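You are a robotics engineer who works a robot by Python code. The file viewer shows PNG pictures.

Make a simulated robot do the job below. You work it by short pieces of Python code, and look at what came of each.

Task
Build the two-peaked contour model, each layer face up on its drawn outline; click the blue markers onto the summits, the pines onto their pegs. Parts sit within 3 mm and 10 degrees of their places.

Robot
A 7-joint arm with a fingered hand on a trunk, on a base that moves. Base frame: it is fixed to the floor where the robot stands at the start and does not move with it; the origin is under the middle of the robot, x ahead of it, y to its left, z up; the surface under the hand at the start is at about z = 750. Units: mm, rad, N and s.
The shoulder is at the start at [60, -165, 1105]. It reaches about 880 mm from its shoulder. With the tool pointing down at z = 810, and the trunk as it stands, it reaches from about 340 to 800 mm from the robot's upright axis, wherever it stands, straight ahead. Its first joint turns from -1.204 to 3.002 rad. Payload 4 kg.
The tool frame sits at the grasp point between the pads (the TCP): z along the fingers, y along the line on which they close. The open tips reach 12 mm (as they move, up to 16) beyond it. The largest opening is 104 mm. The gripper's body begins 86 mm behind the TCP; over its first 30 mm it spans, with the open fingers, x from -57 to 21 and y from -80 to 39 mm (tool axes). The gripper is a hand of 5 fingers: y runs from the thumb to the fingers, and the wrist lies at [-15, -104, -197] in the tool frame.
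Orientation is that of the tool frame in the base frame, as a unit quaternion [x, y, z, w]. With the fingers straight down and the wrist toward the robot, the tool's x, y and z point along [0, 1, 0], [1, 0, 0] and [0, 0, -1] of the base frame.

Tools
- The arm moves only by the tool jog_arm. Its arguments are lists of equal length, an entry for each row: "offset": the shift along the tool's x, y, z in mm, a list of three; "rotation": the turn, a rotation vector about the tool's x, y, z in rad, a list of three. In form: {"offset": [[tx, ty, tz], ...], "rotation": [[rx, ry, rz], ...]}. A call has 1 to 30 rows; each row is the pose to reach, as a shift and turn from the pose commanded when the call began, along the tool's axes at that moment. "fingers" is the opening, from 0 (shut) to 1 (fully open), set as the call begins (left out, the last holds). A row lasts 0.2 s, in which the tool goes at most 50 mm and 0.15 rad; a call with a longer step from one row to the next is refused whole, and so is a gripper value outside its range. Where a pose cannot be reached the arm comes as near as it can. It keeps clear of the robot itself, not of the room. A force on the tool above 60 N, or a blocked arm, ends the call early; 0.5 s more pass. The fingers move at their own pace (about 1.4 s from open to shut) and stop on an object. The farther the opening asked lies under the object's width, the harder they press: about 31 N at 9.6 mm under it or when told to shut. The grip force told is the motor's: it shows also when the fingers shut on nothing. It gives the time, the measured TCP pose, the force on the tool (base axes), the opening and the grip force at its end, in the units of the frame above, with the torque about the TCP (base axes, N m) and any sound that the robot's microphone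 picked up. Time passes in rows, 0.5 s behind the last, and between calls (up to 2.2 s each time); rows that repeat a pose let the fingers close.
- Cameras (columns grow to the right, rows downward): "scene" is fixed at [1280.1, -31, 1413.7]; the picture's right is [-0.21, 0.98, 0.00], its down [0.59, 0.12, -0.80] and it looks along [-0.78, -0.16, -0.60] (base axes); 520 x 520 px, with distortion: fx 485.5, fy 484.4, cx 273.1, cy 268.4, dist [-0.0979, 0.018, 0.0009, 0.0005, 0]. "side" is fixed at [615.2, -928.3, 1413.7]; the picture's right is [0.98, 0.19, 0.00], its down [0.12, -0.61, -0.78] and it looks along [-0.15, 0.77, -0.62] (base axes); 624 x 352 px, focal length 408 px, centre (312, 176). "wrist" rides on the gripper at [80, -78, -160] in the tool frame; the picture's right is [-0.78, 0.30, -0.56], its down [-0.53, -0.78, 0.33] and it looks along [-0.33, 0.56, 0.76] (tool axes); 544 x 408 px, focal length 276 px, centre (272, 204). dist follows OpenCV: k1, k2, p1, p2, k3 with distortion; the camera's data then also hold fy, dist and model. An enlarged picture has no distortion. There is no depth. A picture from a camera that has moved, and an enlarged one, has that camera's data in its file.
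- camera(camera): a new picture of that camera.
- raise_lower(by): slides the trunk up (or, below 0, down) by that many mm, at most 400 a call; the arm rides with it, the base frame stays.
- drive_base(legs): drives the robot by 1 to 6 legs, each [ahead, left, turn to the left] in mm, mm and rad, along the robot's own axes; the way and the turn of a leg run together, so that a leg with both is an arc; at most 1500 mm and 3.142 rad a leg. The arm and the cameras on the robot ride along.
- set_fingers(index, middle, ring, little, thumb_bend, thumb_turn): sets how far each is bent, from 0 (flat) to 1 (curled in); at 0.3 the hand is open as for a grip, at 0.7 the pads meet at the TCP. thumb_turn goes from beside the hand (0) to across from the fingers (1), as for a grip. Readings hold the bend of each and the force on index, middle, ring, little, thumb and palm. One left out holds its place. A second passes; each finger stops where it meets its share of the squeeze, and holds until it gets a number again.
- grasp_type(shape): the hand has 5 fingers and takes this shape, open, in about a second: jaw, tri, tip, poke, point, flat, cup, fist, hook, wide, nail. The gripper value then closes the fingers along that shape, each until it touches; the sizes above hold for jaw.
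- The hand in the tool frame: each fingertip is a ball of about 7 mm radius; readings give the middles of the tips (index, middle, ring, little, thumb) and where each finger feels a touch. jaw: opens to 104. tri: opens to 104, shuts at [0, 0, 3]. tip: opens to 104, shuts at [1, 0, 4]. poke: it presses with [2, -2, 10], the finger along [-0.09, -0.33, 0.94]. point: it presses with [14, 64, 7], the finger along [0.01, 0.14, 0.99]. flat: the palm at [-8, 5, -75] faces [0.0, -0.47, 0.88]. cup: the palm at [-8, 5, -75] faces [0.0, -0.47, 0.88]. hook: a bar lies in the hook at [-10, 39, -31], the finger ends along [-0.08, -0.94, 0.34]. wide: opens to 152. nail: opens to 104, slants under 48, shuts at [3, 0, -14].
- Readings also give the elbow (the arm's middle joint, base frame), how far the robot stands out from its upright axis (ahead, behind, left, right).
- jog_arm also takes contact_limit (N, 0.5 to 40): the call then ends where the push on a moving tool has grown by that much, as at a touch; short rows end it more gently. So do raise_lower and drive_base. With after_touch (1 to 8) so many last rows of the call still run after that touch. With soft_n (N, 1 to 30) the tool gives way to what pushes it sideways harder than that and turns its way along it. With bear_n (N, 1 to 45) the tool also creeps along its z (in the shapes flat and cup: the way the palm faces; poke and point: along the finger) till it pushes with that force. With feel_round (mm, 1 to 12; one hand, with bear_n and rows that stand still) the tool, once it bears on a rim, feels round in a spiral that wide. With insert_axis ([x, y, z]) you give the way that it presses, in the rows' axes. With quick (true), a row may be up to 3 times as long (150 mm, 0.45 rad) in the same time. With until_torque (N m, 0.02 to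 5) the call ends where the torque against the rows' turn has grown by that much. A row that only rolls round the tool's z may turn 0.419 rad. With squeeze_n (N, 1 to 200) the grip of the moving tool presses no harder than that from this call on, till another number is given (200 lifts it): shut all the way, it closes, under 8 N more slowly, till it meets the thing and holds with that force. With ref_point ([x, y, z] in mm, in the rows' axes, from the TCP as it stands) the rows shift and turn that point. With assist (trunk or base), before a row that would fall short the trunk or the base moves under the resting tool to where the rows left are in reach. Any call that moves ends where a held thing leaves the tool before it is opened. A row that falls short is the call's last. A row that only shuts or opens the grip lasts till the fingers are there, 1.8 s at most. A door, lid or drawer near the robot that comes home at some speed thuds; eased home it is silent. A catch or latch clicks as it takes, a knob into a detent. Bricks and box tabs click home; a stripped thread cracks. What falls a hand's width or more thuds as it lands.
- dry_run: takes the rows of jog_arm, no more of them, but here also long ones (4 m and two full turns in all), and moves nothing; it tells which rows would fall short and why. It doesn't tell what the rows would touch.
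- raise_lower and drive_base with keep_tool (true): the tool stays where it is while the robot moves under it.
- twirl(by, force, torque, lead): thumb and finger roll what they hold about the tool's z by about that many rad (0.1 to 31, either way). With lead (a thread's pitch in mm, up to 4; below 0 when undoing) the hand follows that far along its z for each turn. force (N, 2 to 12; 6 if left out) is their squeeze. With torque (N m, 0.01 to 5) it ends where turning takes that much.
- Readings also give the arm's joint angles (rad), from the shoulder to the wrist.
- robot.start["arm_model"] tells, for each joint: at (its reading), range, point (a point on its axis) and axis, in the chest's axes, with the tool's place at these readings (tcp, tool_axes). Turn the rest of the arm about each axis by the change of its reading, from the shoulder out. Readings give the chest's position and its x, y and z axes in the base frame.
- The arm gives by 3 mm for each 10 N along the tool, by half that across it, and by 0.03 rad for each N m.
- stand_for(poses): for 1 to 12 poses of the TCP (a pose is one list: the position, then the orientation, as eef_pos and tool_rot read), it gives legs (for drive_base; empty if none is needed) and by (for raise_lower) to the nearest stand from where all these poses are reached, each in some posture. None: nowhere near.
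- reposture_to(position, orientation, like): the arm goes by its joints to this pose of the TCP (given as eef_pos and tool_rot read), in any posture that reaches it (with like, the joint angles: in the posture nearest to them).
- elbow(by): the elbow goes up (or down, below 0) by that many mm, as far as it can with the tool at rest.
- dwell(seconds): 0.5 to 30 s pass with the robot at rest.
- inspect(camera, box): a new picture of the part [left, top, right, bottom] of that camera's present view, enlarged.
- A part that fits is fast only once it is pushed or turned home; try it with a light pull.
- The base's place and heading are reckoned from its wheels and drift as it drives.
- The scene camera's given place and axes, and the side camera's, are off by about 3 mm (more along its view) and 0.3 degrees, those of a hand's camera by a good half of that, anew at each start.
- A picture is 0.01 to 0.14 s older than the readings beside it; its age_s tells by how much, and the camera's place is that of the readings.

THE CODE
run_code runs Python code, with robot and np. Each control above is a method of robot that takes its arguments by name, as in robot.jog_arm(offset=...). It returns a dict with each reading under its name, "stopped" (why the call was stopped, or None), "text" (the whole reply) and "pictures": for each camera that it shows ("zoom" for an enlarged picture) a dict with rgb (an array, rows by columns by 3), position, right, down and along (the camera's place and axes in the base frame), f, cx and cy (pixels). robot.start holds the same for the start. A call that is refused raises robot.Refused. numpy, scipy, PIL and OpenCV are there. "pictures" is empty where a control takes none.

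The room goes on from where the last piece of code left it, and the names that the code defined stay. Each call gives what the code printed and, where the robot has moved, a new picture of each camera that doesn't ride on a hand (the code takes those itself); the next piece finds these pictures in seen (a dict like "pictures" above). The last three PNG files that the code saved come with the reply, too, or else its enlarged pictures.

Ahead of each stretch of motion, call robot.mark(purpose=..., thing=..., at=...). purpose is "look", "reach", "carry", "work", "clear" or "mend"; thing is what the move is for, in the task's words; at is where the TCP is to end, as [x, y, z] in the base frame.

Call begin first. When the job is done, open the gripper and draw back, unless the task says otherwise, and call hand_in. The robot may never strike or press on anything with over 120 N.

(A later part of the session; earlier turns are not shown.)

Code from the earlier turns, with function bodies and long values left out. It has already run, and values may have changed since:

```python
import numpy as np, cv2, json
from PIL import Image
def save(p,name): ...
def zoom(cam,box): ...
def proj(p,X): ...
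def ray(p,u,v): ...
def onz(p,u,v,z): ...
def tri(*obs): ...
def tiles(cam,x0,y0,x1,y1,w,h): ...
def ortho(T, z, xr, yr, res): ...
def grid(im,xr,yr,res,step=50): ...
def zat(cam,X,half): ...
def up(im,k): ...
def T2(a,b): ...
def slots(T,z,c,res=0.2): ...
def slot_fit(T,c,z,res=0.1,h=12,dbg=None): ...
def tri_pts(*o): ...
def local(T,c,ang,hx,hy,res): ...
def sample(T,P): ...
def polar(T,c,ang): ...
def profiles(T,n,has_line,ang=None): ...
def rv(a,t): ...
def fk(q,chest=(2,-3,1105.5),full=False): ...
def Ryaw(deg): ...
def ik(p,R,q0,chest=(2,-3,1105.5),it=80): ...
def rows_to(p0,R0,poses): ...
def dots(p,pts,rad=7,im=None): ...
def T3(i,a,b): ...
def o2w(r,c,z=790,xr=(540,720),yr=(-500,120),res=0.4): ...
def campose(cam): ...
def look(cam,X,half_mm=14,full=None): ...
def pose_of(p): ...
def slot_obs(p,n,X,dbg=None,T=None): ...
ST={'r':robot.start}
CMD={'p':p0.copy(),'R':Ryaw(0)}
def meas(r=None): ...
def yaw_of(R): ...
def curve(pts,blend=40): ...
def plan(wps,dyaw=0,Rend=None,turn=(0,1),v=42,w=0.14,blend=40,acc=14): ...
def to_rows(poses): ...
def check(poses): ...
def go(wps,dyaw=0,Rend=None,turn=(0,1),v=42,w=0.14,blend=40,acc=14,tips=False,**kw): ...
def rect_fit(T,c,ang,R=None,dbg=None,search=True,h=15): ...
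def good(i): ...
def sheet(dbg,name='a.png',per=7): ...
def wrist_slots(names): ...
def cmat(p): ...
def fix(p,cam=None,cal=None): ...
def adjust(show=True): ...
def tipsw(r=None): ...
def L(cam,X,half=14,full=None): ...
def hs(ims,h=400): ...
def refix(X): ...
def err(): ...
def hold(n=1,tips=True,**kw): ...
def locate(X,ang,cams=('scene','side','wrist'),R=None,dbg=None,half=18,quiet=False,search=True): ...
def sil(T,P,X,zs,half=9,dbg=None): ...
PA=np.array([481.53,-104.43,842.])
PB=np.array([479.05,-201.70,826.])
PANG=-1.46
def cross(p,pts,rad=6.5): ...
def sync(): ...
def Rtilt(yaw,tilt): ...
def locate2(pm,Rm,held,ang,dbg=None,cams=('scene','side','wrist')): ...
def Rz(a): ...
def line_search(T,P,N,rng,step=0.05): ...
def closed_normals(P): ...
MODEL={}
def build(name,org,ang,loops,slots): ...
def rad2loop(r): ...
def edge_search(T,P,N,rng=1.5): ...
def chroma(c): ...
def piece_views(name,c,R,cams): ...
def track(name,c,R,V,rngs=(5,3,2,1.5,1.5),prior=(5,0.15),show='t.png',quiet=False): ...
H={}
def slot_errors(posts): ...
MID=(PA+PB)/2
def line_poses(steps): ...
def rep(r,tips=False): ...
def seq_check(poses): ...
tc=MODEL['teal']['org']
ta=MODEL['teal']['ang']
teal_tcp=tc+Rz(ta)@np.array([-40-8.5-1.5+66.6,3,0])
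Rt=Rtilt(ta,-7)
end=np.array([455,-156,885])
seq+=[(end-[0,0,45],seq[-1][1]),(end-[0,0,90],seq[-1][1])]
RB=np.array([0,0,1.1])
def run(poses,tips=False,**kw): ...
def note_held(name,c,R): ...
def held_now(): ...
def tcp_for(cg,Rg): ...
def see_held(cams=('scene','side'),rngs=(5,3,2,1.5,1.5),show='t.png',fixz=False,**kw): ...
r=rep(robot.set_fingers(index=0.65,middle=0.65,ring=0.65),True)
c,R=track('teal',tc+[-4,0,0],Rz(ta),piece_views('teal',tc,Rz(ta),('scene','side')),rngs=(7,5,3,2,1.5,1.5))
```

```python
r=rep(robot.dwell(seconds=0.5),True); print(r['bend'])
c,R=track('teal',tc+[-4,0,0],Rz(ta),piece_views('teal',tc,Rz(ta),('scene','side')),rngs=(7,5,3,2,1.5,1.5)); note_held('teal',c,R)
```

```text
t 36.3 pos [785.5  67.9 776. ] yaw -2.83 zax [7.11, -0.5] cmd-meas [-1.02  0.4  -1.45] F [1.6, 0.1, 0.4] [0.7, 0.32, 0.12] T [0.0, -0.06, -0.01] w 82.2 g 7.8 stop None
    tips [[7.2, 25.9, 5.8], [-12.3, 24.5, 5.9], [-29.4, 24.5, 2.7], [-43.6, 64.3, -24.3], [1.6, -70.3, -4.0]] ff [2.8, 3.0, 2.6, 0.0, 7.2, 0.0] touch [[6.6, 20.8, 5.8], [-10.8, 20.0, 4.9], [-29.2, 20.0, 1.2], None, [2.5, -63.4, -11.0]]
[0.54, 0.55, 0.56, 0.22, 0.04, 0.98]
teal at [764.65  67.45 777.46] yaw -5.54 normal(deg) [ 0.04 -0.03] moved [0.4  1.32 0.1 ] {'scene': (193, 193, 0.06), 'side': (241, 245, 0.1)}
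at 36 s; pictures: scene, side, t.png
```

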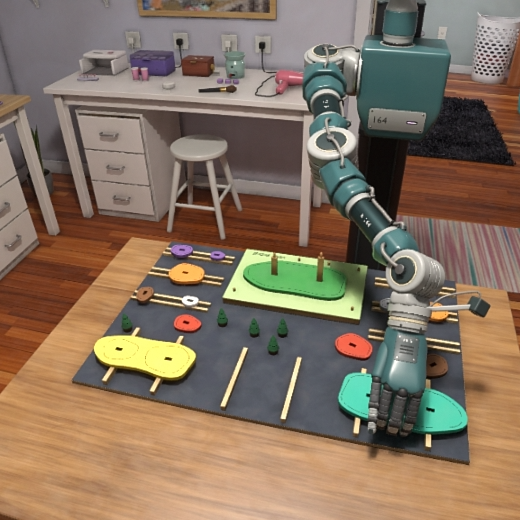

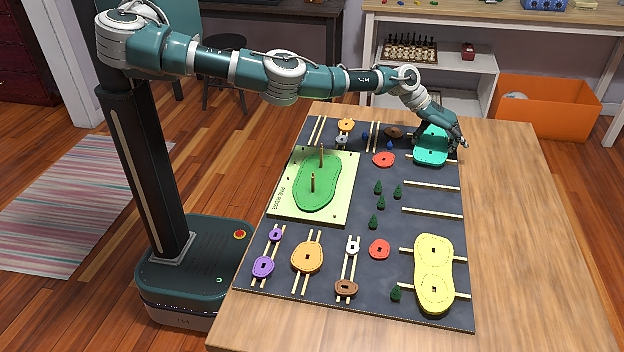

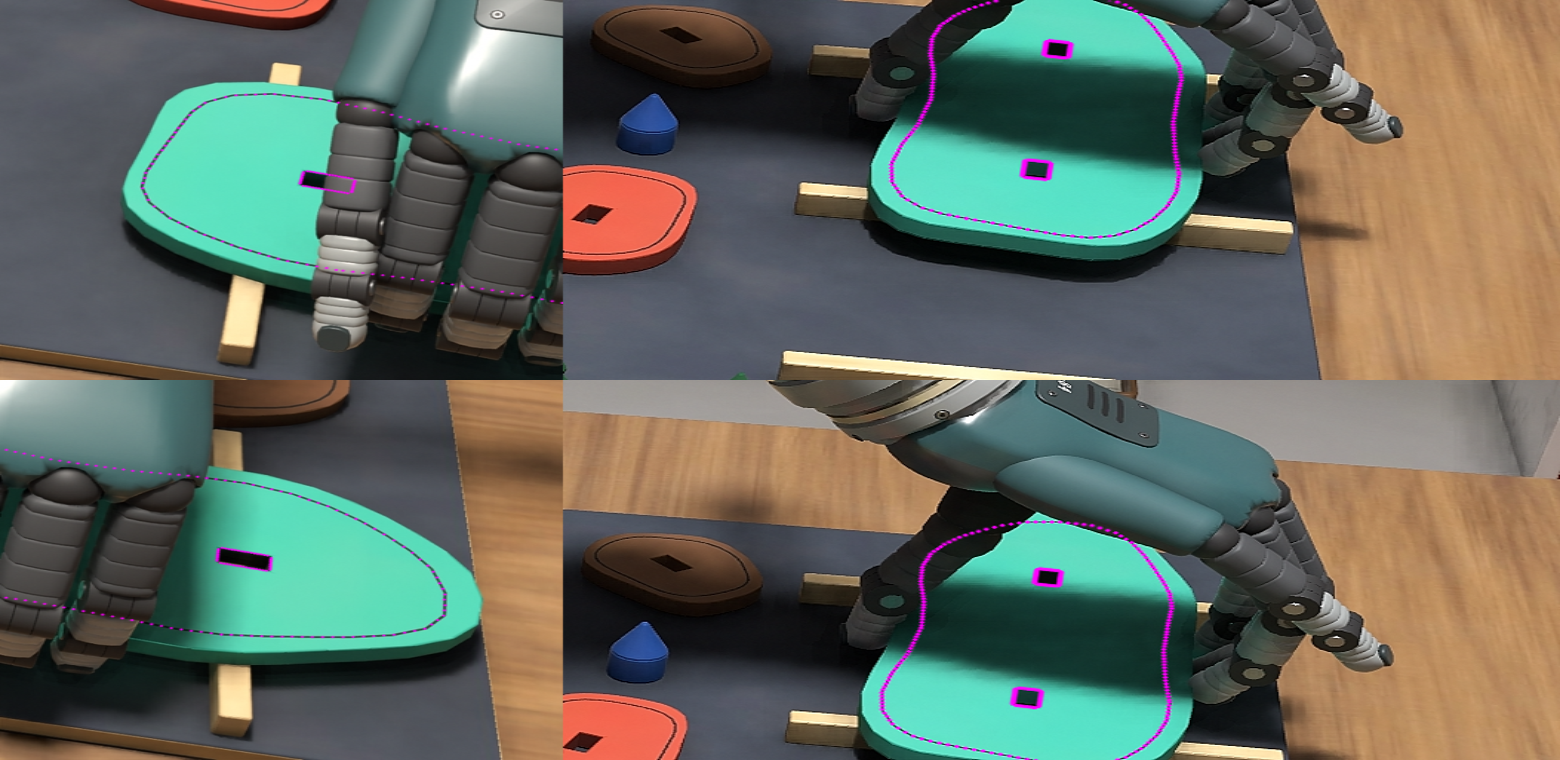

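```python
robot.mark(purpose='carry',thing='teal layer',at=[455,-155,792])
go([CMD['p']+[0,0,50]],v=14,acc=2.5,tips=True)
c,R=see_held(show=None)
assert abs(c[2]-827.4)<3 and np.abs(np.degrees(R[:2,2])).max()<2.5
H['ang']=PANG+180
pg,Rg=tcp_for(np.array([MID[0],MID[1],867]),Rz(H['ang']))
dy=(H['ang']-np.degrees(np.arctan2(R[1,0],R[0,0]))); print(pg,dy)
ps=plan([CMD['p']+[-40,-25,62],pg+[0,0,14],pg],dyaw=dy,Rend=Rg,turn=(0.0,0.97),blend=[50,13],v=30,w=0.146,acc=9); print(len(ps),check(ps))
```

```text
t 38.4 pos [784.3  67.5 825.2] yaw -2.83 zax [7.11, -0.5] cmd-meas [ 0.18  0.8  -0.65] F [0.5, 0.3, -0.7]  T [0.01, -0.05, -0.02] w 82.0 g 8.9 stop None
    tips [[6.8, 25.8, 4.7], [-12.1, 23.5, 5.8], [-28.6, 24.7, 1.3], [-43.6, 64.3, -24.3], [2.4, -71.0, -3.9]] ff [2.3, 4.8, 1.8, 0.0, 8.8, 0.0] touch [[6.4, 20.4, 4.4], [-11.7, 19.0, 5.2], [-29.6, 20.3, -0.1], None, [2.2, -63.5, -11.0]]
teal at [762.22  67.19 827.68] yaw -5.45 normal(deg) [ 0.71 -0.28] moved [-2.43 -0.27  0.22] {'scene': (196, 196, 0.06), 'side': (243, 253, 0.09)}
[ 458.12 -155.72  864.15] 183.99028823350304
26 every row is in reach
at 38 s; pictures: scene, side, 238_zoom.png, 239_zoom.png, 240_zoom.png
```

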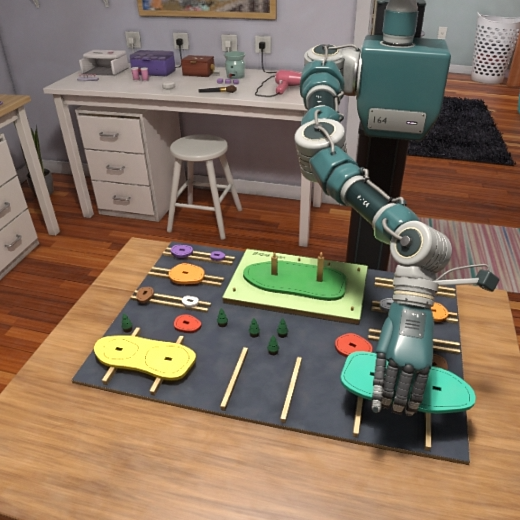

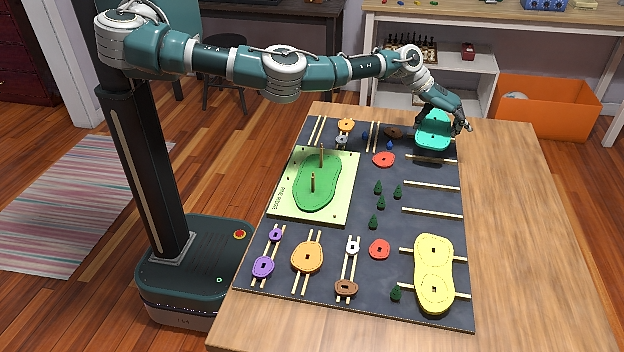

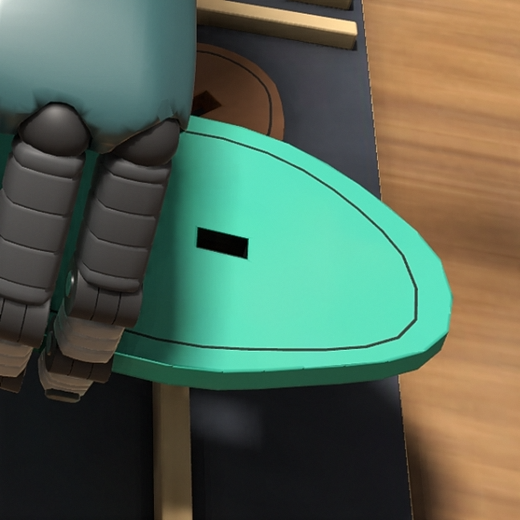

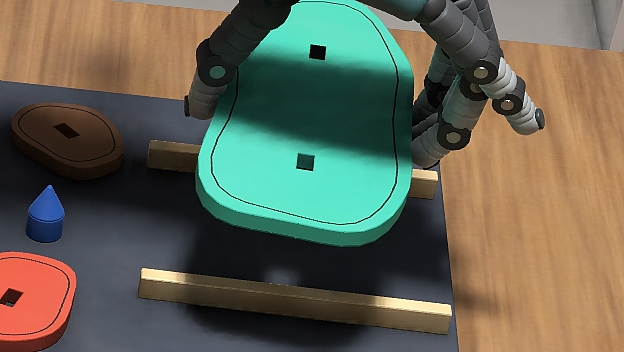

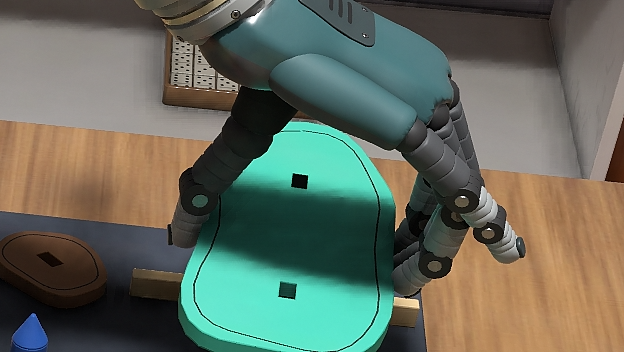

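```python
run(ps,tips=True); print(ST['r']['joint angles'],ST['r']['elbow'])
c,R=see_held(rngs=(7,5,3,2,1.5,1.5)); slot_errors([PB,PA])
```

```text
t 44.8 pos [ 458.7 -155.4  863.9] yaw -178.78 zax [-7.6, -0.08] cmd-meas [-0.58 -0.32  0.25] F [-0.8, 0.3, -1.0]  T [-0.01, 0.02, 0.01] w 81.9 g 8.3 stop None
    tips [[6.8, 25.8, 4.7], [-12.1, 23.5, 5.8], [-28.6, 24.7, 1.3], [-43.6, 64.3, -24.3], [1.0, -70.9, -3.6]] ff [2.3, 4.7, 1.7, 0.1, 8.6, 0.0] touch [[7.2, 20.0, 5.3], [-11.3, 18.6, 5.2], [-29.5, 20.6, 0.0], None, [1.0, -62.2, -11.4]]
[1.559, 0.618, -1.731, 1.41, 2.143, -1.957, -2.302] [349.8, -347.0, 1103.8]
teal at [ 483.02 -150.85  866.58] yaw 178.20 normal(deg) [-0.42  0.19] moved [ 2.73  2.21 -0.42] {'scene': (256, 266, 0.1), 'side': (238, 243, 0.09)}
   slot underside minus post shoulder [ 2.44  2.27 32.73]
   slot underside minus post shoulder [ 3.02  2.24 16.43]
   yaw error -0.34
at 45 s; pictures: scene, side, t.png
```

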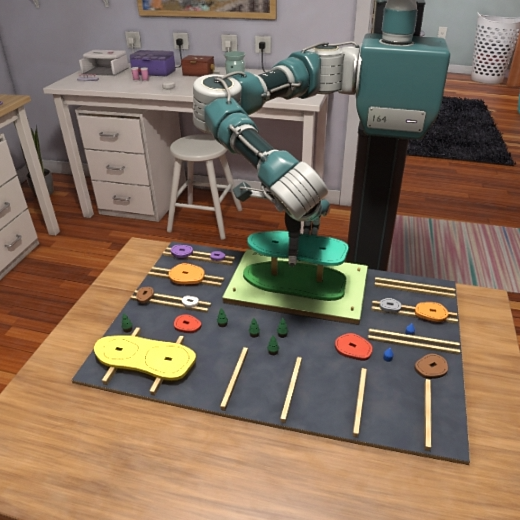

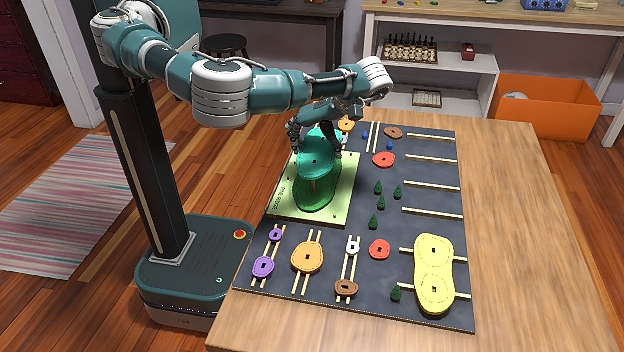

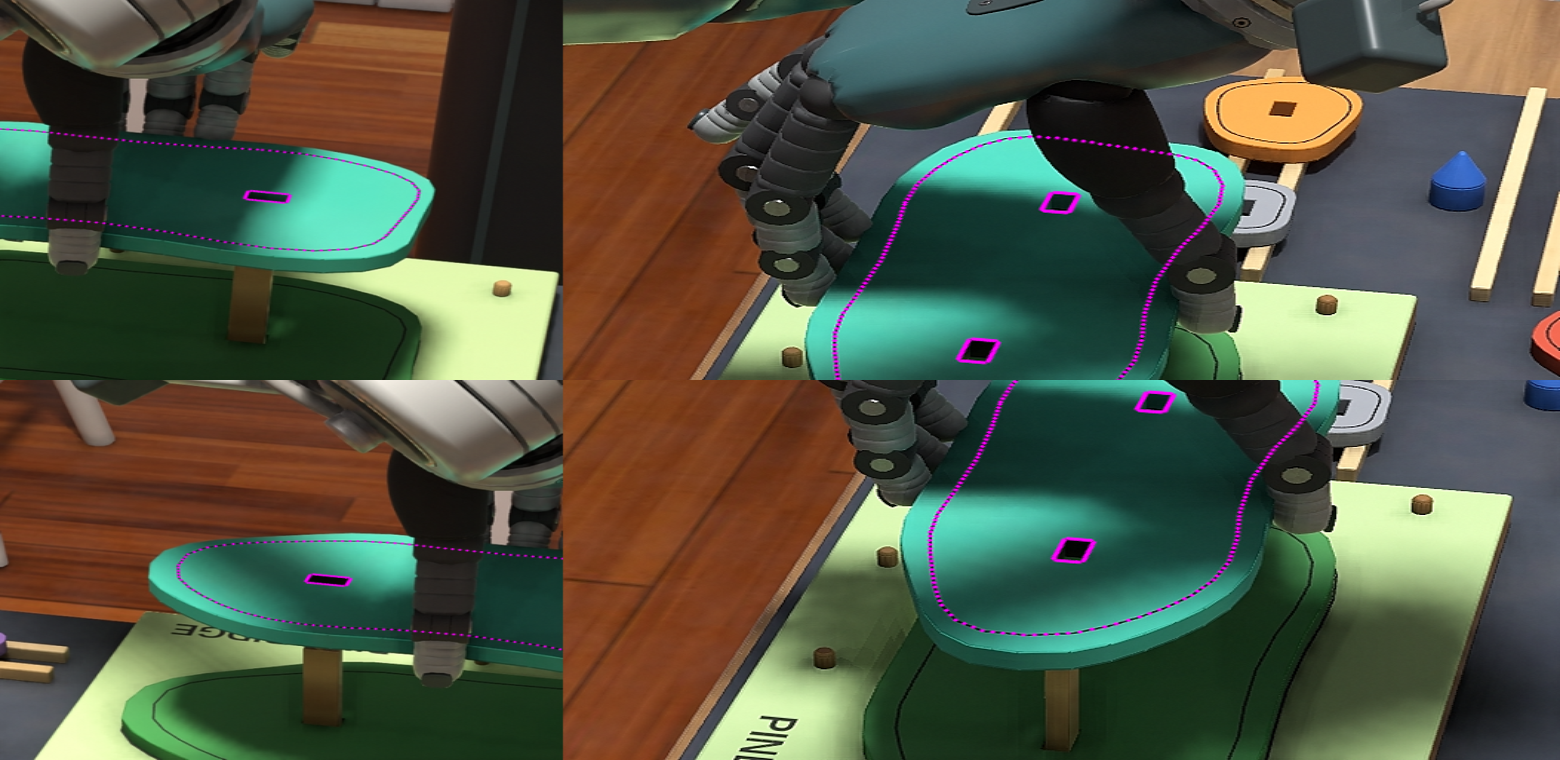

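```python
CMD['p']=CMD['p']+[1.35,1.1,0]; RB=np.array([-0.9,-1.3,1.0]); note_held('teal',c,R)
def onto_pin(target,posts,n=(2,3),cams=('scene','side'),show=None):
    pg,Rg=tcp_for(np.array(target),Rz(H['ang']))
    run(line_poses([(np.r_[pg[:2],CMD['p'][2]-2],Rg,n[0]),(pg,Rg,n[1])]),contact_limit=3)
    c,R=see_held(cams=cams,rngs=(3,2,1.5,1.5),show=show,fixz=ST['unsure']); return np.array(slot_errors(posts))
E=onto_pin([MID[0],MID[1],852],[PB,PA],show='t.png')
```

```text
t 46.2 pos [ 454.5 -158.4  851.2] yaw -178.45 zax [-7.76, -0.1] cmd-meas [ 2.25  1.44 -1.47] F [-0.6, 0.3, -0.9]  T [-0.03, 0.0, -0.01] w 81.9 g 8.8 stop None
teal at [ 479.64 -153.18  852.13] yaw 178.70 normal(deg) [-0.34  0.08] moved [-0.65 -0.11  0.13] {'scene': (266, 268, 0.08), 'side': (252, 255, 0.08)}
   slot underside minus post shoulder [-0.46 -0.13 18.2 ]
   slot underside minus post shoulder [-0.74 -0.15  2.07]
   yaw error 0.16
at 46 s; pictures: scene, side, t.png
```

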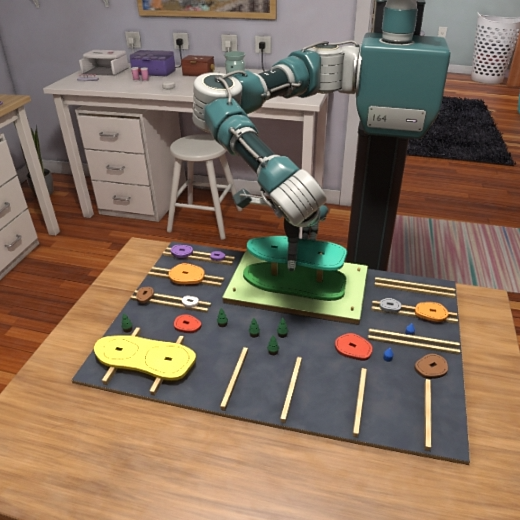

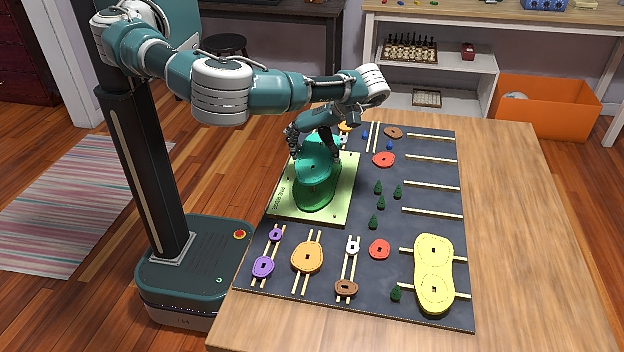

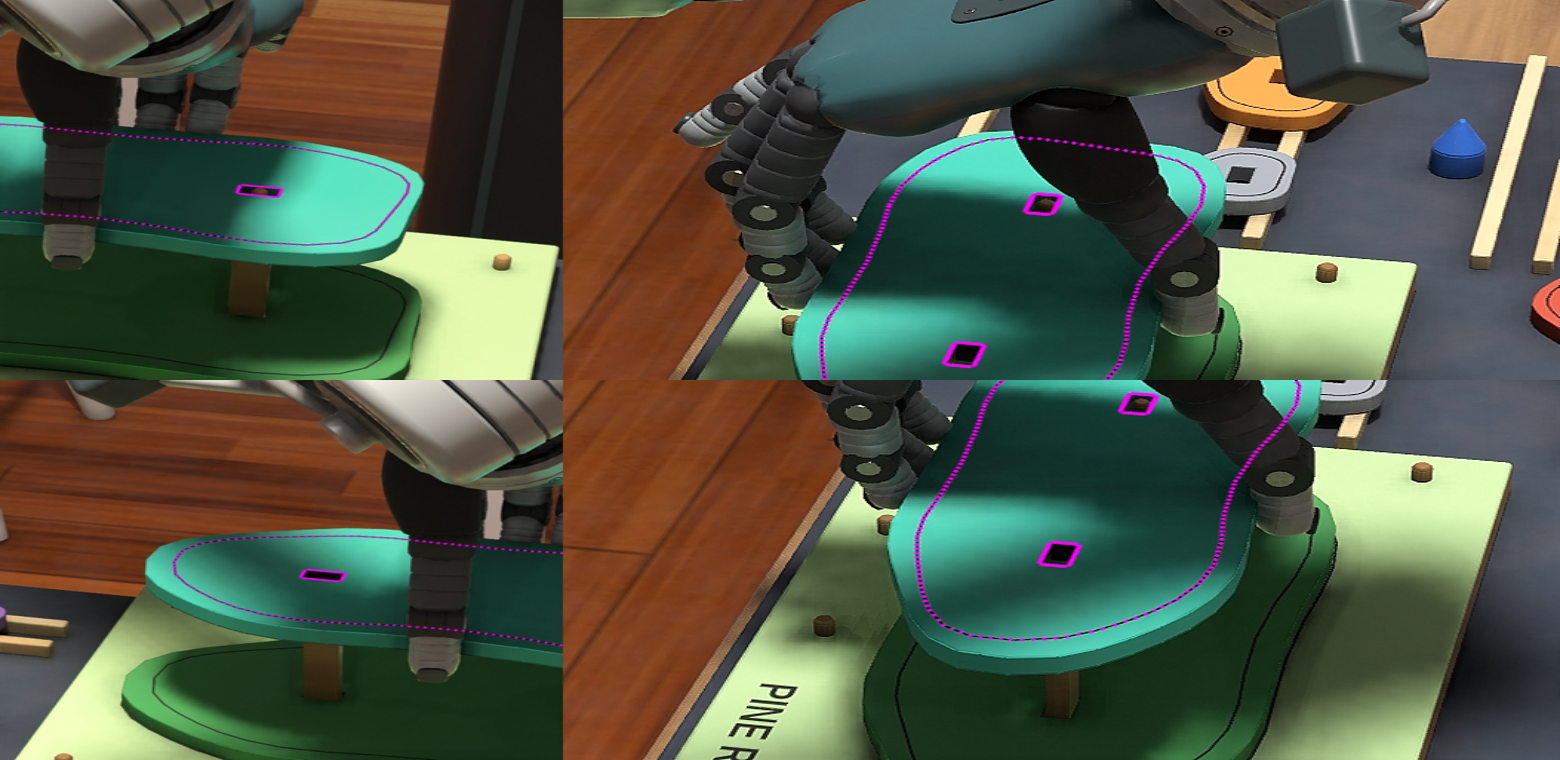

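```python
def slide_down(target,ztop,posts,cams=('scene','side'),show='t.png',lim=3):
    pg,Rg=tcp_for(np.array([target[0],target[1],ztop]),Rz(H['ang'])); z0=CMD['p'][2]; D=z0-pg[2]
    st=[(np.r_[pg[:2],z0-0.3],Rg,1),(np.r_[pg[:2],z0-min(5,D/2)],Rg,2),(pg,Rg,max(1,int(np.ceil((D-min(5,D/2))/4.5))))]
    run(line_poses(st),contact_limit=lim,tips=True)
    c,R=see_held(cams=cams,show=show,fixz=ST['unsure']); return np.array(slot_errors(posts))
E=slide_down(MID,793,[PB,PA])
```

```text
t 50.1 pos [ 455.9 -157.1  795.7] yaw -178.33 zax [-8.09, 0.37] cmd-meas [ 1.47  0.32 -1.  ] F [-0.1, -0.5, 1.2]  T [0.04, -0.11, 0.02] w 81.9 g 9.9 stop stopped in row 16: the force on the tool changed by as much as was asked; the commanded pose now lies on the row's line, as far along as the tool got
    tips [[6.5, 24.7, 4.9], [-12.1, 23.5, 5.8], [-29.0, 24.7, 1.0], [-43.6, 64.3, -24.3], [0.6, -70.4, -4.6]] ff [2.0, 4.3, 2.9, 0.0, 10.9, 0.0] touch [[6.8, 20.2, 4.9], [-11.9, 19.6, 5.2], [-29.7, 18.8, 0.2], None, [1.1, -65.0, -9.4]]
teal at [ 480.81 -153.2   796.43] yaw 178.38 normal(deg) [-0.01  0.07] moved [ 0.52 -0.13 -0.54] {'scene': (215, 227, 0.1), 'side': (190, 217, 0.08)}
   slot underside minus post shoulder [  0.39  -0.12 -37.52]
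   slot underside minus post shoulder [  0.66  -0.14 -53.63]
   yaw error -0.16
at 50 s; pictures: scene, side, t.png
```

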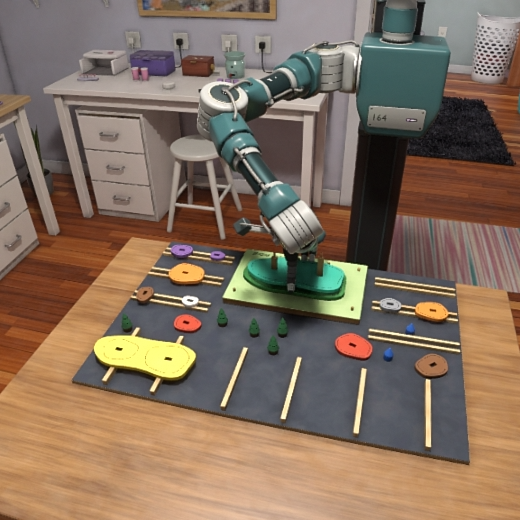

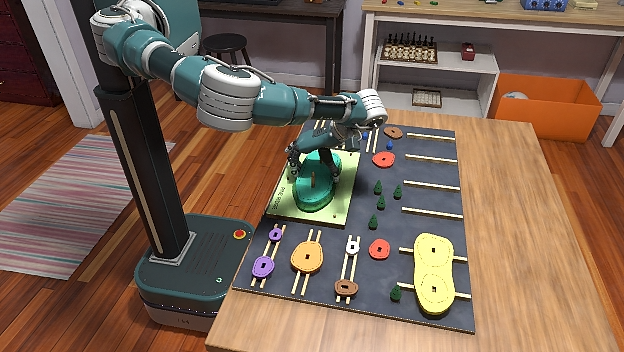

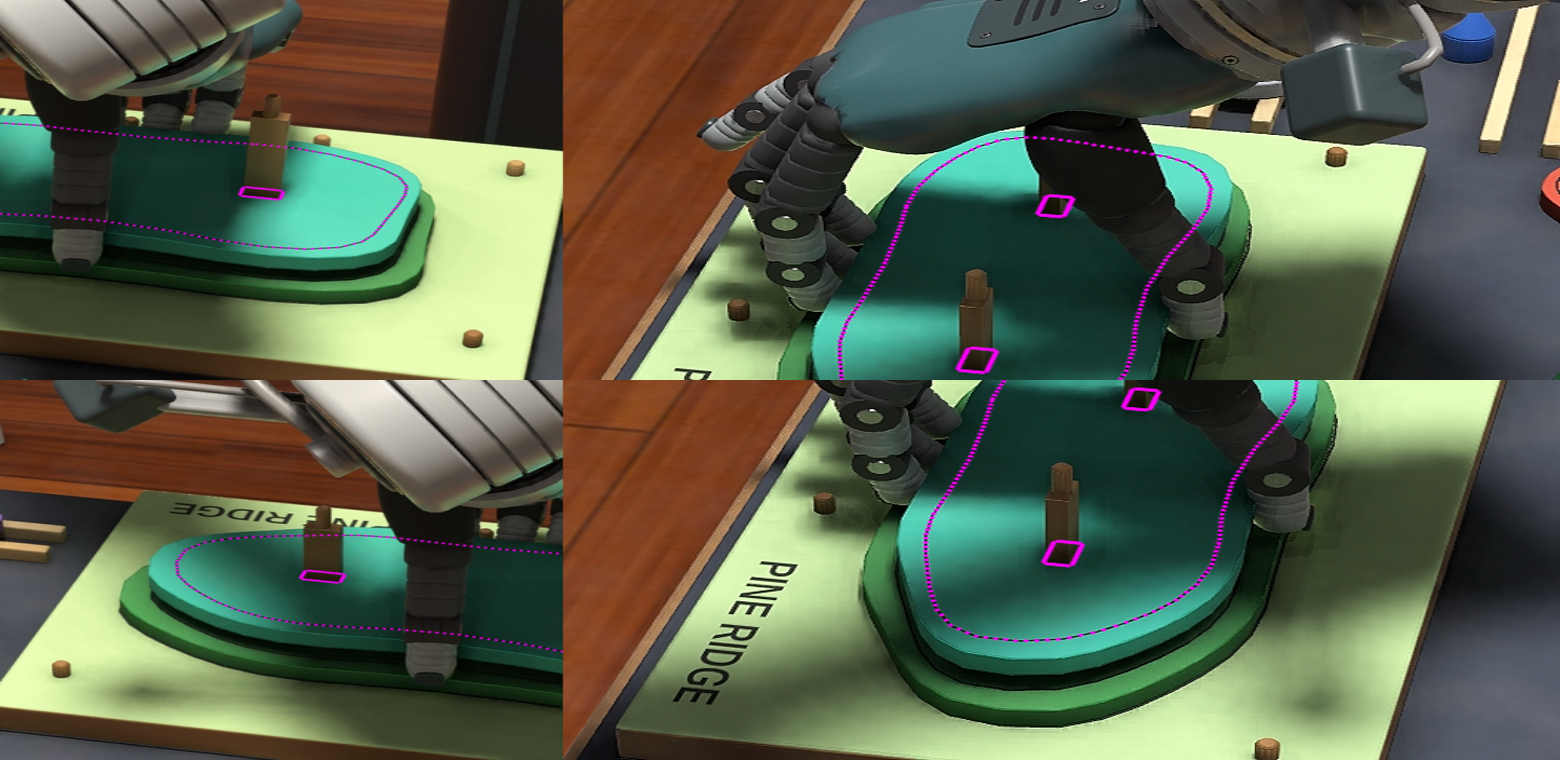

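```python
def release(op,up,nwait=3,thing='',v=40):
    robot.mark(purpose='clear',thing=thing,at=(CMD['p']+[0,0,up]).round().tolist())
    ps=[(CMD['p'].copy(),CMD['R'])]*nwait+plan([CMD['p']+[0,0,up]],v=v,acc=10)
    return run(ps,fingers=op)
def seated(name,post,ztop,ang,show='t.png',cams=('scene','side')):
    c=np.array([post[0],post[1],ztop]); return track(name,c,Rz(ang),piece_views(name,c,Rz(ang),cams),show=show)
release(0.85,85,4,'teal layer')
yc=MODEL['yellow']['org']; ya=MODEL['yellow']['ang']
ytcp=yc+Rz(ya)@np.array([0,7,0]); ytcp[2]=777.35
robot.mark(purpose='reach',thing='yellow layer',at=ytcp.round().tolist())
dy=ya-(yaw_of(CMD['R'])%360); print(dy)
go([ytcp+[-30,25,110],ytcp+[0,0,42]],dyaw=dy,Rend=Ryaw(ya),turn=(0,0.93),blend=60,w=0.146,fingers=0.55,tips=True)
seated('teal',MID,789,PANG+180)
tp=tipsw()-RB
Image.fromarray(hs([cross(L('side',tp[4]+[0,0,8],22),tp),cross(L('side',tp[2]+[0,0,8],28),tp)],440)).save('b.png')
```

```text
t 53.6 pos [ 454.2 -155.2  880.5] yaw -178.41 zax [-8.41, 0.37] cmd-meas [ 3.17 -1.58 -1.34] F [-0.3, 1.4, 0.0]  T [0.02, 0.05, -0.01] w 128.8 g 0.1 stop None
-182.84407284546006
t 59.9 pos [ 752.8 -375.9  821.3] yaw -1.62 zax [0.16, -0.0] cmd-meas [ 0.06 -0.16 -1.95] F [0.6, -1.4, 0.5]  T [0.01, 0.02, 0.0] w 83.0 g 0.1 stop None
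    tips [[5.7, 48.8, 4.2], [-10.7, 48.7, 3.3], [-27.3, 50.0, 0.1], [-41.6, 48.0, -14.8], [-0.4, -50.0, 3.0]] ff [0.0, 0.1, 0.0, 0.0, 0.0, 0.0] touch None
teal at [ 480.39 -153.09  789.06] yaw 178.35 normal(deg) [-0.03 -0.04] moved [ 0.1  -0.03  0.06] {'scene': (238, 247, 0.1), 'side': (218, 236, 0.07)}
at 60 s; pictures: scene, side, t.png, b.png
```

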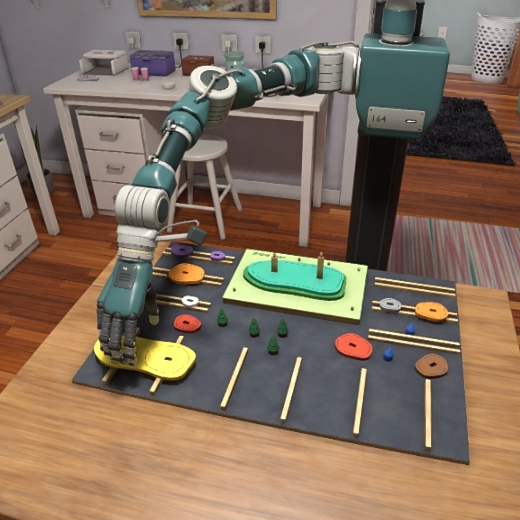

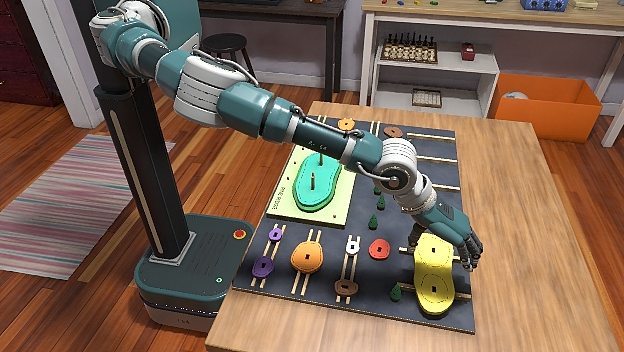

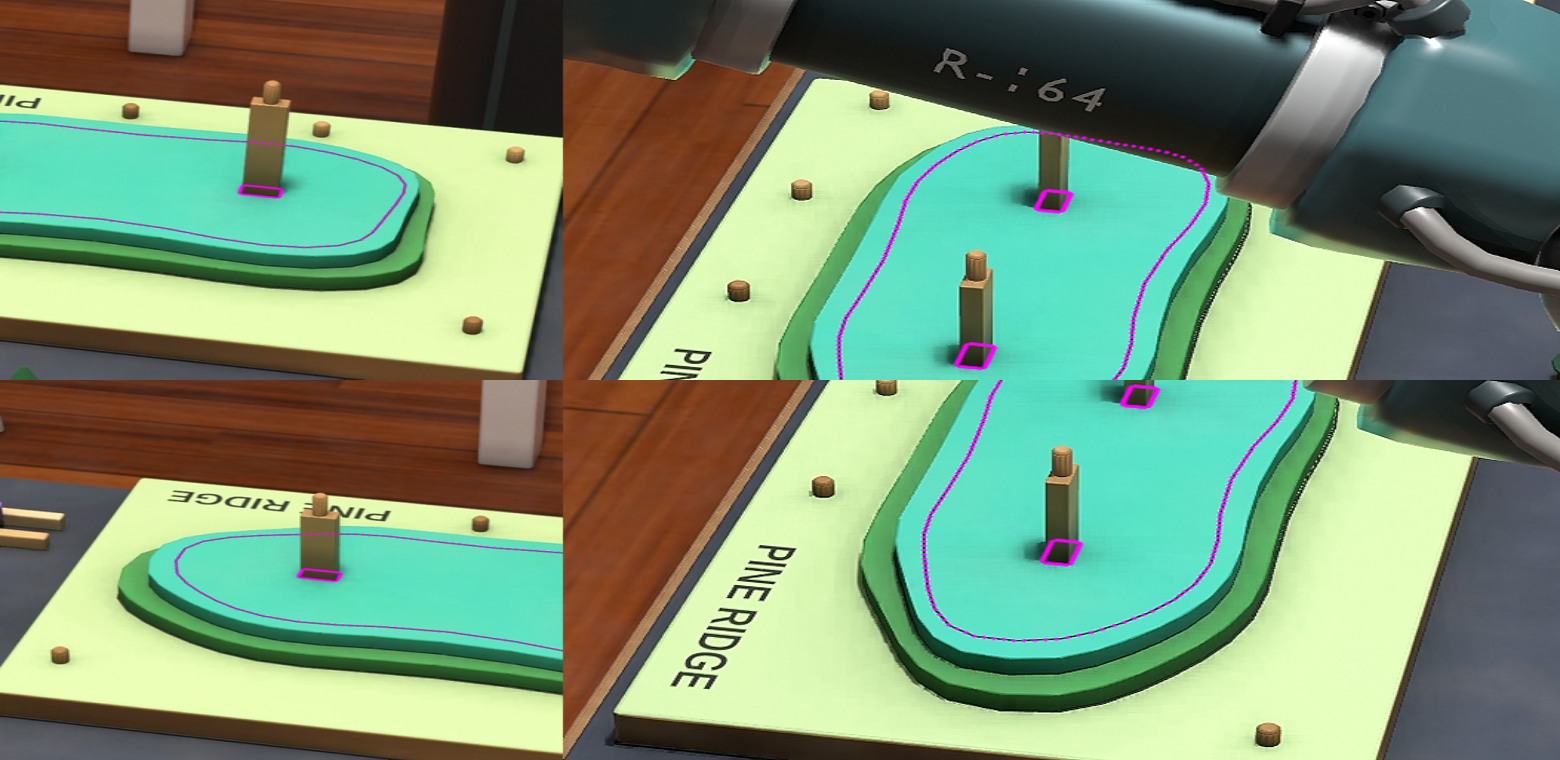

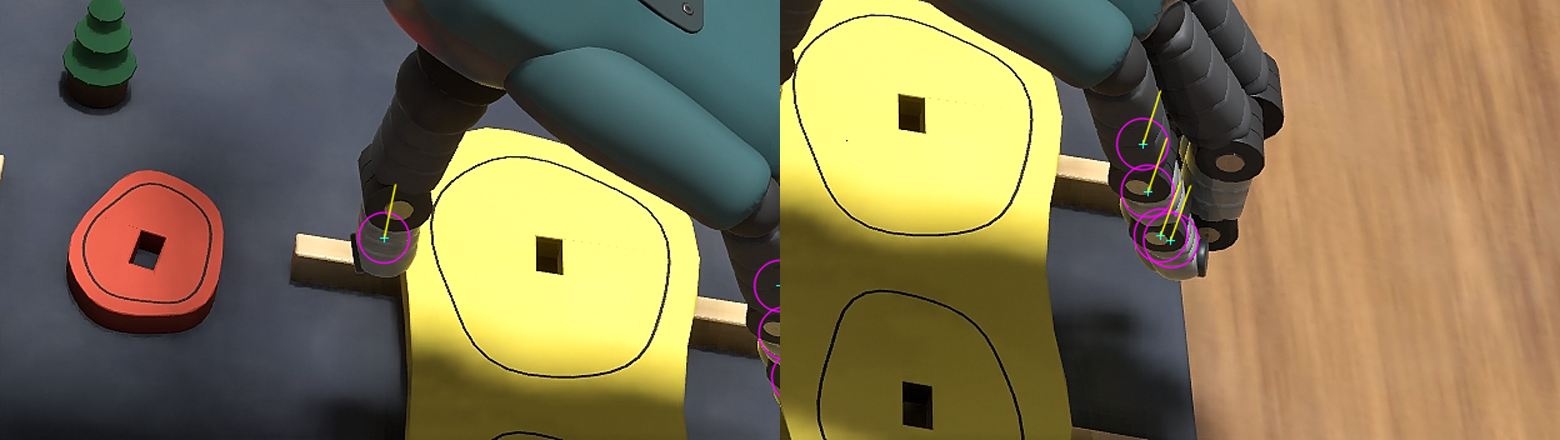

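```python
go([np.r_[ytcp[:2],775.4]],v=16,acc=7)
hold(1,fingers=0.36,squeeze_n=13)
c,R=track('yellow',yc,Rz(ya),piece_views('yellow',yc,Rz(ya),('scene','side')),show=None); note_held('yellow',c,R); H['ang']=PANG
robot.mark(purpose='carry',thing='yellow layer',at=[480,-146,800])
go([CMD['p']+[0,0,50]],v=14,acc=2.5,tips=True)
c,R=see_held()
```

```text
t 62.2 pos [ 749.3 -377.1  779.3] yaw -1.62 zax [0.16, -0.0] cmd-meas [ 3.56  1.04 -3.9 ] F [-0.2, 0.6, 1.0]  T [0.01, 0.0, 0.02] w 83.0 g 0.1 stop None
t 63.3 pos [ 750.3 -378.5  778.4] yaw -1.62 zax [0.16, -0.0] cmd-meas [ 2.56  2.44 -3.  ] F [0.0, -0.5, 0.9] [-0.16, -0.22, 0.0] T [-0.01, 0.0, 0.0] w 66.5 g 12.8 stop None
    tips [[6.6, 41.0, 4.1], [-11.1, 39.7, 3.6], [-27.9, 41.0, 0.0], [-42.4, 37.1, -10.8], [0.5, -40.3, 3.1]] ff [6.4, 2.0, 2.6, 0.0, 10.6, 0.0] touch [[6.9, 35.8, 3.5], [-12.5, 35.3, 4.5], [-27.5, 36.4, 0.0], None, [0.6, -35.0, 3.1]]
yellow at [ 754.22 -383.22  777.37] yaw -2.93 normal(deg) [-0.08 -0.  ] moved [ 1.53 -0.16  0.03] {'scene': (197, 200, 0.06), 'side': (210, 210, 0.06)}
t 65.7 pos [ 750.8 -377.1  830.3] yaw -1.62 zax [0.16, -0.0] cmd-meas [ 2.06  1.04 -4.9 ] F [0.1, 0.2, -1.1]  T [0.01, 0.0, 0.01] w 66.5 g 12.8 stop None
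    tips [[5.9, 40.5, 2.8], [-11.1, 39.7, 3.6], [-27.9, 41.0, 0.0], [-41.6, 36.6, -13.7], [0.3, -40.7, 2.9]] ff [6.8, 2.3, 2.4, 0.0, 11.5, 0.1] touch [[6.8, 35.8, 3.5], [-12.6, 34.0, 4.0], [-28.7, 35.2, -0.1], None, [0.3, -35.3, 3.2]]
yellow at [ 753.45 -382.54  828.01] yaw -2.68 normal(deg) [-0.29 -0.16] moved [-0.76  0.68  0.64] {'scene': (182, 188, 0.08), 'side': (229, 232, 0.06)}
at 66 s; pictures: scene, side, t.png
```

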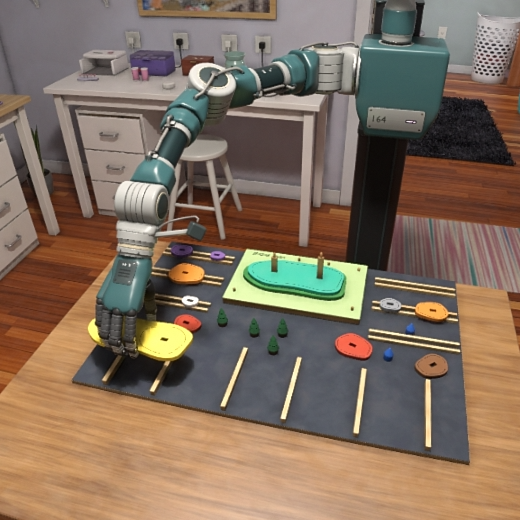

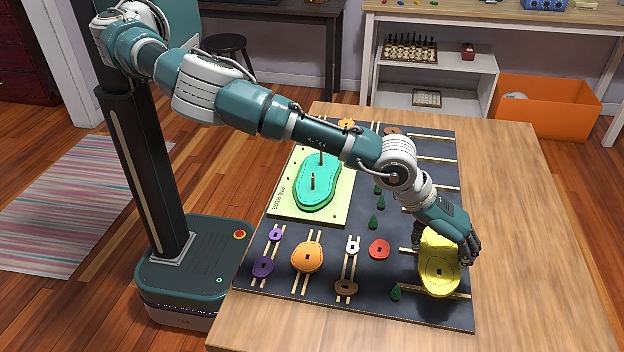

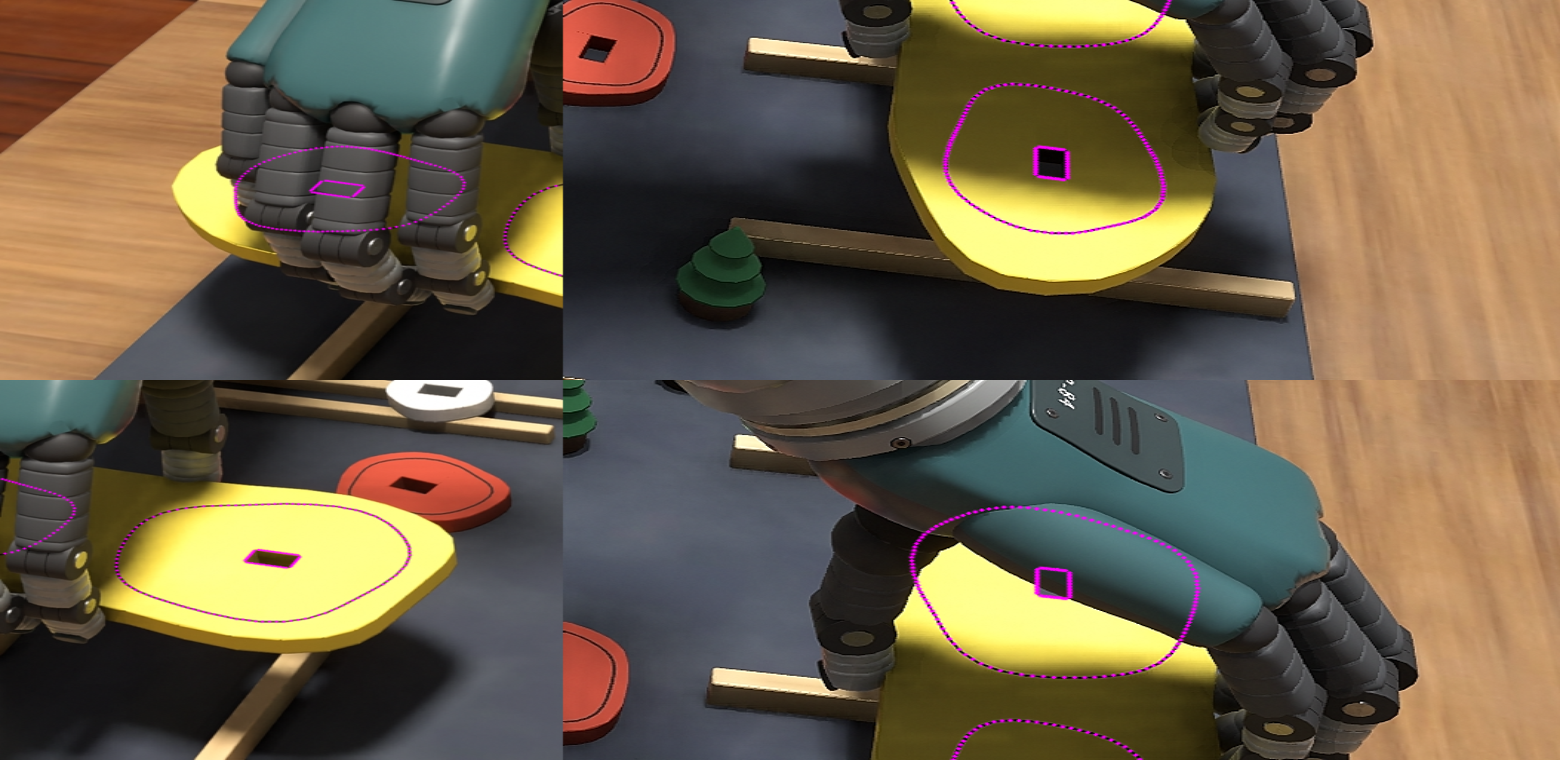

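```python
pg,Rg=tcp_for(np.array([MID[0],MID[1],866]),Rz(PANG))
go([CMD['p']+[-35,30,55],pg+[0,0,13],pg],Rend=Rg,turn=(0.1,0.8),blend=[50,12],v=34,acc=8,tips=True)
c,R=see_held(rngs=(7,5,3,2,1.5,1.5),show=None); E=np.array(slot_errors([PA,PB]))
assert np.abs(E[:,:2]).max()<6 and E[0,2]>13.5
E=onto_pin([MID[0],MID[1],852],[PA,PB],show='t.png')
```

```text
t 69.8 pos [ 478.4 -147.6  864.6] yaw -0.49 zax [-0.33, -0.48] cmd-meas [ 1.15  1.   -1.22] F [0.7, 0.8, -0.8]  T [-0.03, 0.02, -0.03] w 66.5 g 13.1 stop None
    tips [[5.9, 40.5, 2.8], [-11.1, 39.7, 3.6], [-27.1, 40.4, 0.7], [-41.6, 36.6, -13.7], [0.3, -40.7, 2.9]] ff [6.8, 2.3, 2.2, 0.0, 11.3, 0.0] touch [[5.8, 36.0, 3.6], [-12.4, 34.2, 3.6], [-28.2, 35.5, -0.1], None, [1.1, -35.1, 3.0]]
yellow at [ 479.38 -151.86  864.4 ] yaw -1.67 normal(deg) [0.11 0.2 ] moved [-0.91  1.21 -1.6 ] {'scene': (198, 218, 0.09), 'side': (253, 262, 0.09)}
   slot underside minus post shoulder [-0.78  1.2  14.23]
   slot underside minus post shoulder [-1.13  1.11 30.57]
   yaw error -0.21
t 71.2 pos [ 477.8 -148.9  852.4] yaw 0.00 zax [0.08, -0.24] cmd-meas [ 2.65  1.09 -1.41] F [0.0, 0.2, -0.5]  T [0.0, 0.02, 0.0] w 66.5 g 13.0 stop None
yellow at [ 480.21 -152.61  850.84] yaw -1.18 normal(deg) [-0.26  0.04] moved [-0.08  0.45 -1.16] {'scene': (201, 209, 0.1), 'side': (251, 255, 0.09)}
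   slot underside minus post shoulder [-0.29  0.49  0.81]
   slot underside minus post shoulder [ 0.19  0.4  16.87]
   yaw error 0.28
at 71 s; pictures: scene, side, t.png
```

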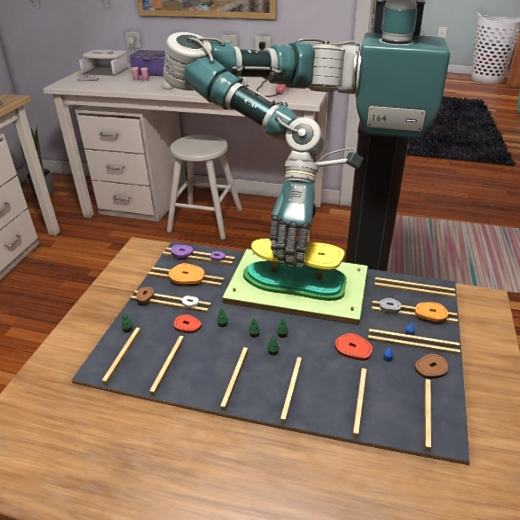

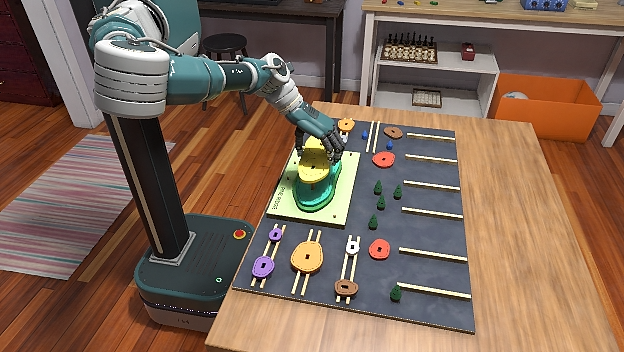

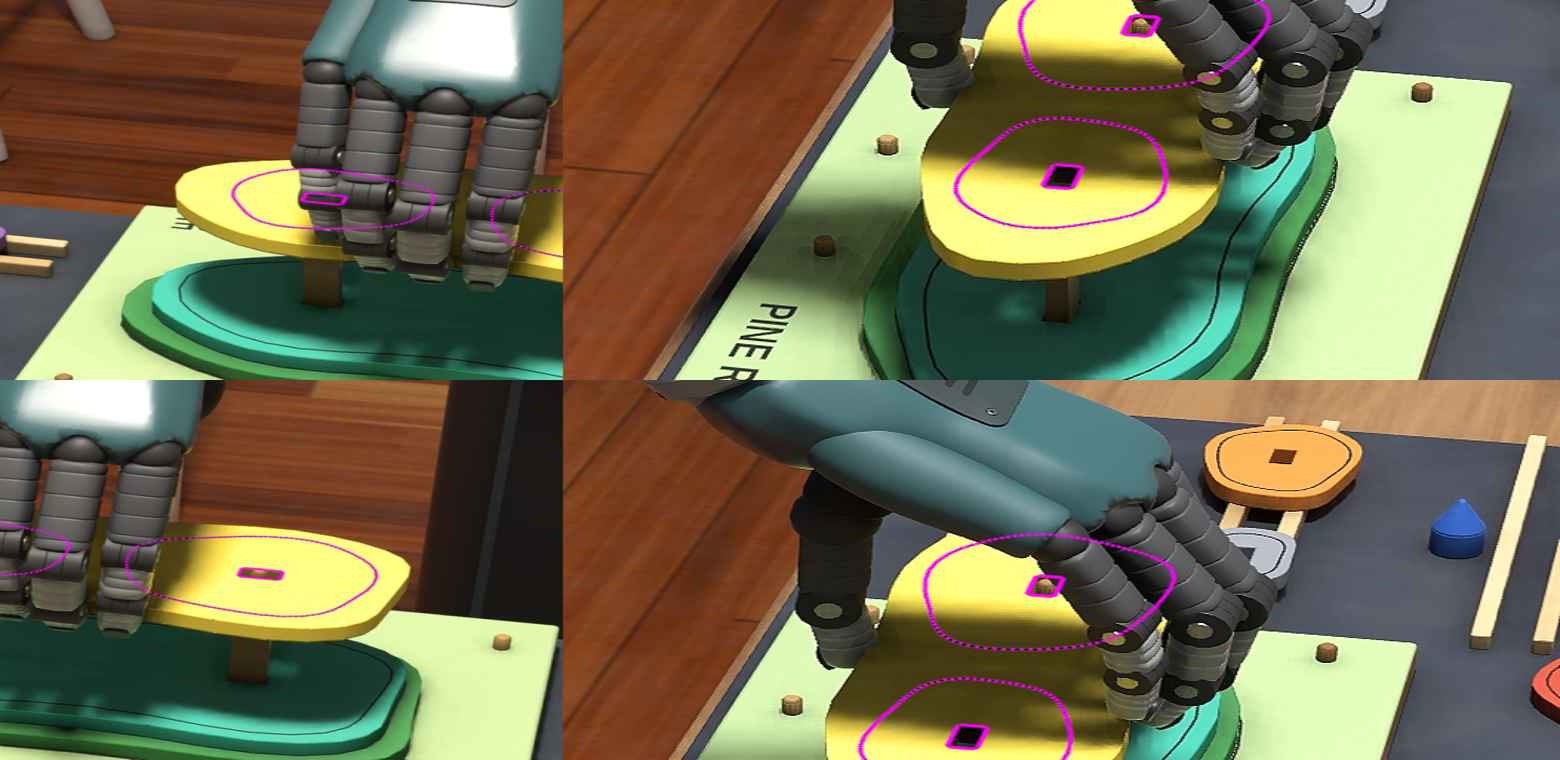

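```python
E=slide_down(MID,797,[PA,PB])
```

```text
t 74.7 pos [ 478.7 -149.6  802.2] yaw -0.16 zax [-0.41, -0.08] cmd-meas [ 1.85  1.34 -1.  ] F [0.2, -0.1, 0.1]  T [0.01, -0.04, -0.01] w 67.2 g 13.0 stop stopped in row 14: the force on the tool changed by as much as was asked; the commanded pose now lies on the row's line, as far along as the tool got
    tips [[5.9, 40.5, 2.8], [-12.3, 39.4, 3.1], [-27.1, 40.4, 0.7], [-41.6, 36.6, -13.7], [0.3, -40.7, 2.9]] ff [7.0, 3.1, 2.3, 0.0, 11.6, 0.1] touch [[7.1, 34.9, 3.5], [-9.5, 34.8, 5.4], [-27.9, 34.0, -0.4], None, [1.0, -36.4, 3.0]]
yellow at [ 480.87 -153.59  801.74] yaw -1.45 normal(deg) [ 0.2  -0.22] moved [ 0.58 -0.53  0.7 ] {'scene': (179, 189, 0.08), 'side': (208, 225, 0.09)}
   slot underside minus post shoulder [  0.56  -0.44 -48.07]
   slot underside minus post shoulder [  0.57  -0.53 -32.44]
   yaw error 0.01
at 75 s; pictures: scene, side, t.png
```

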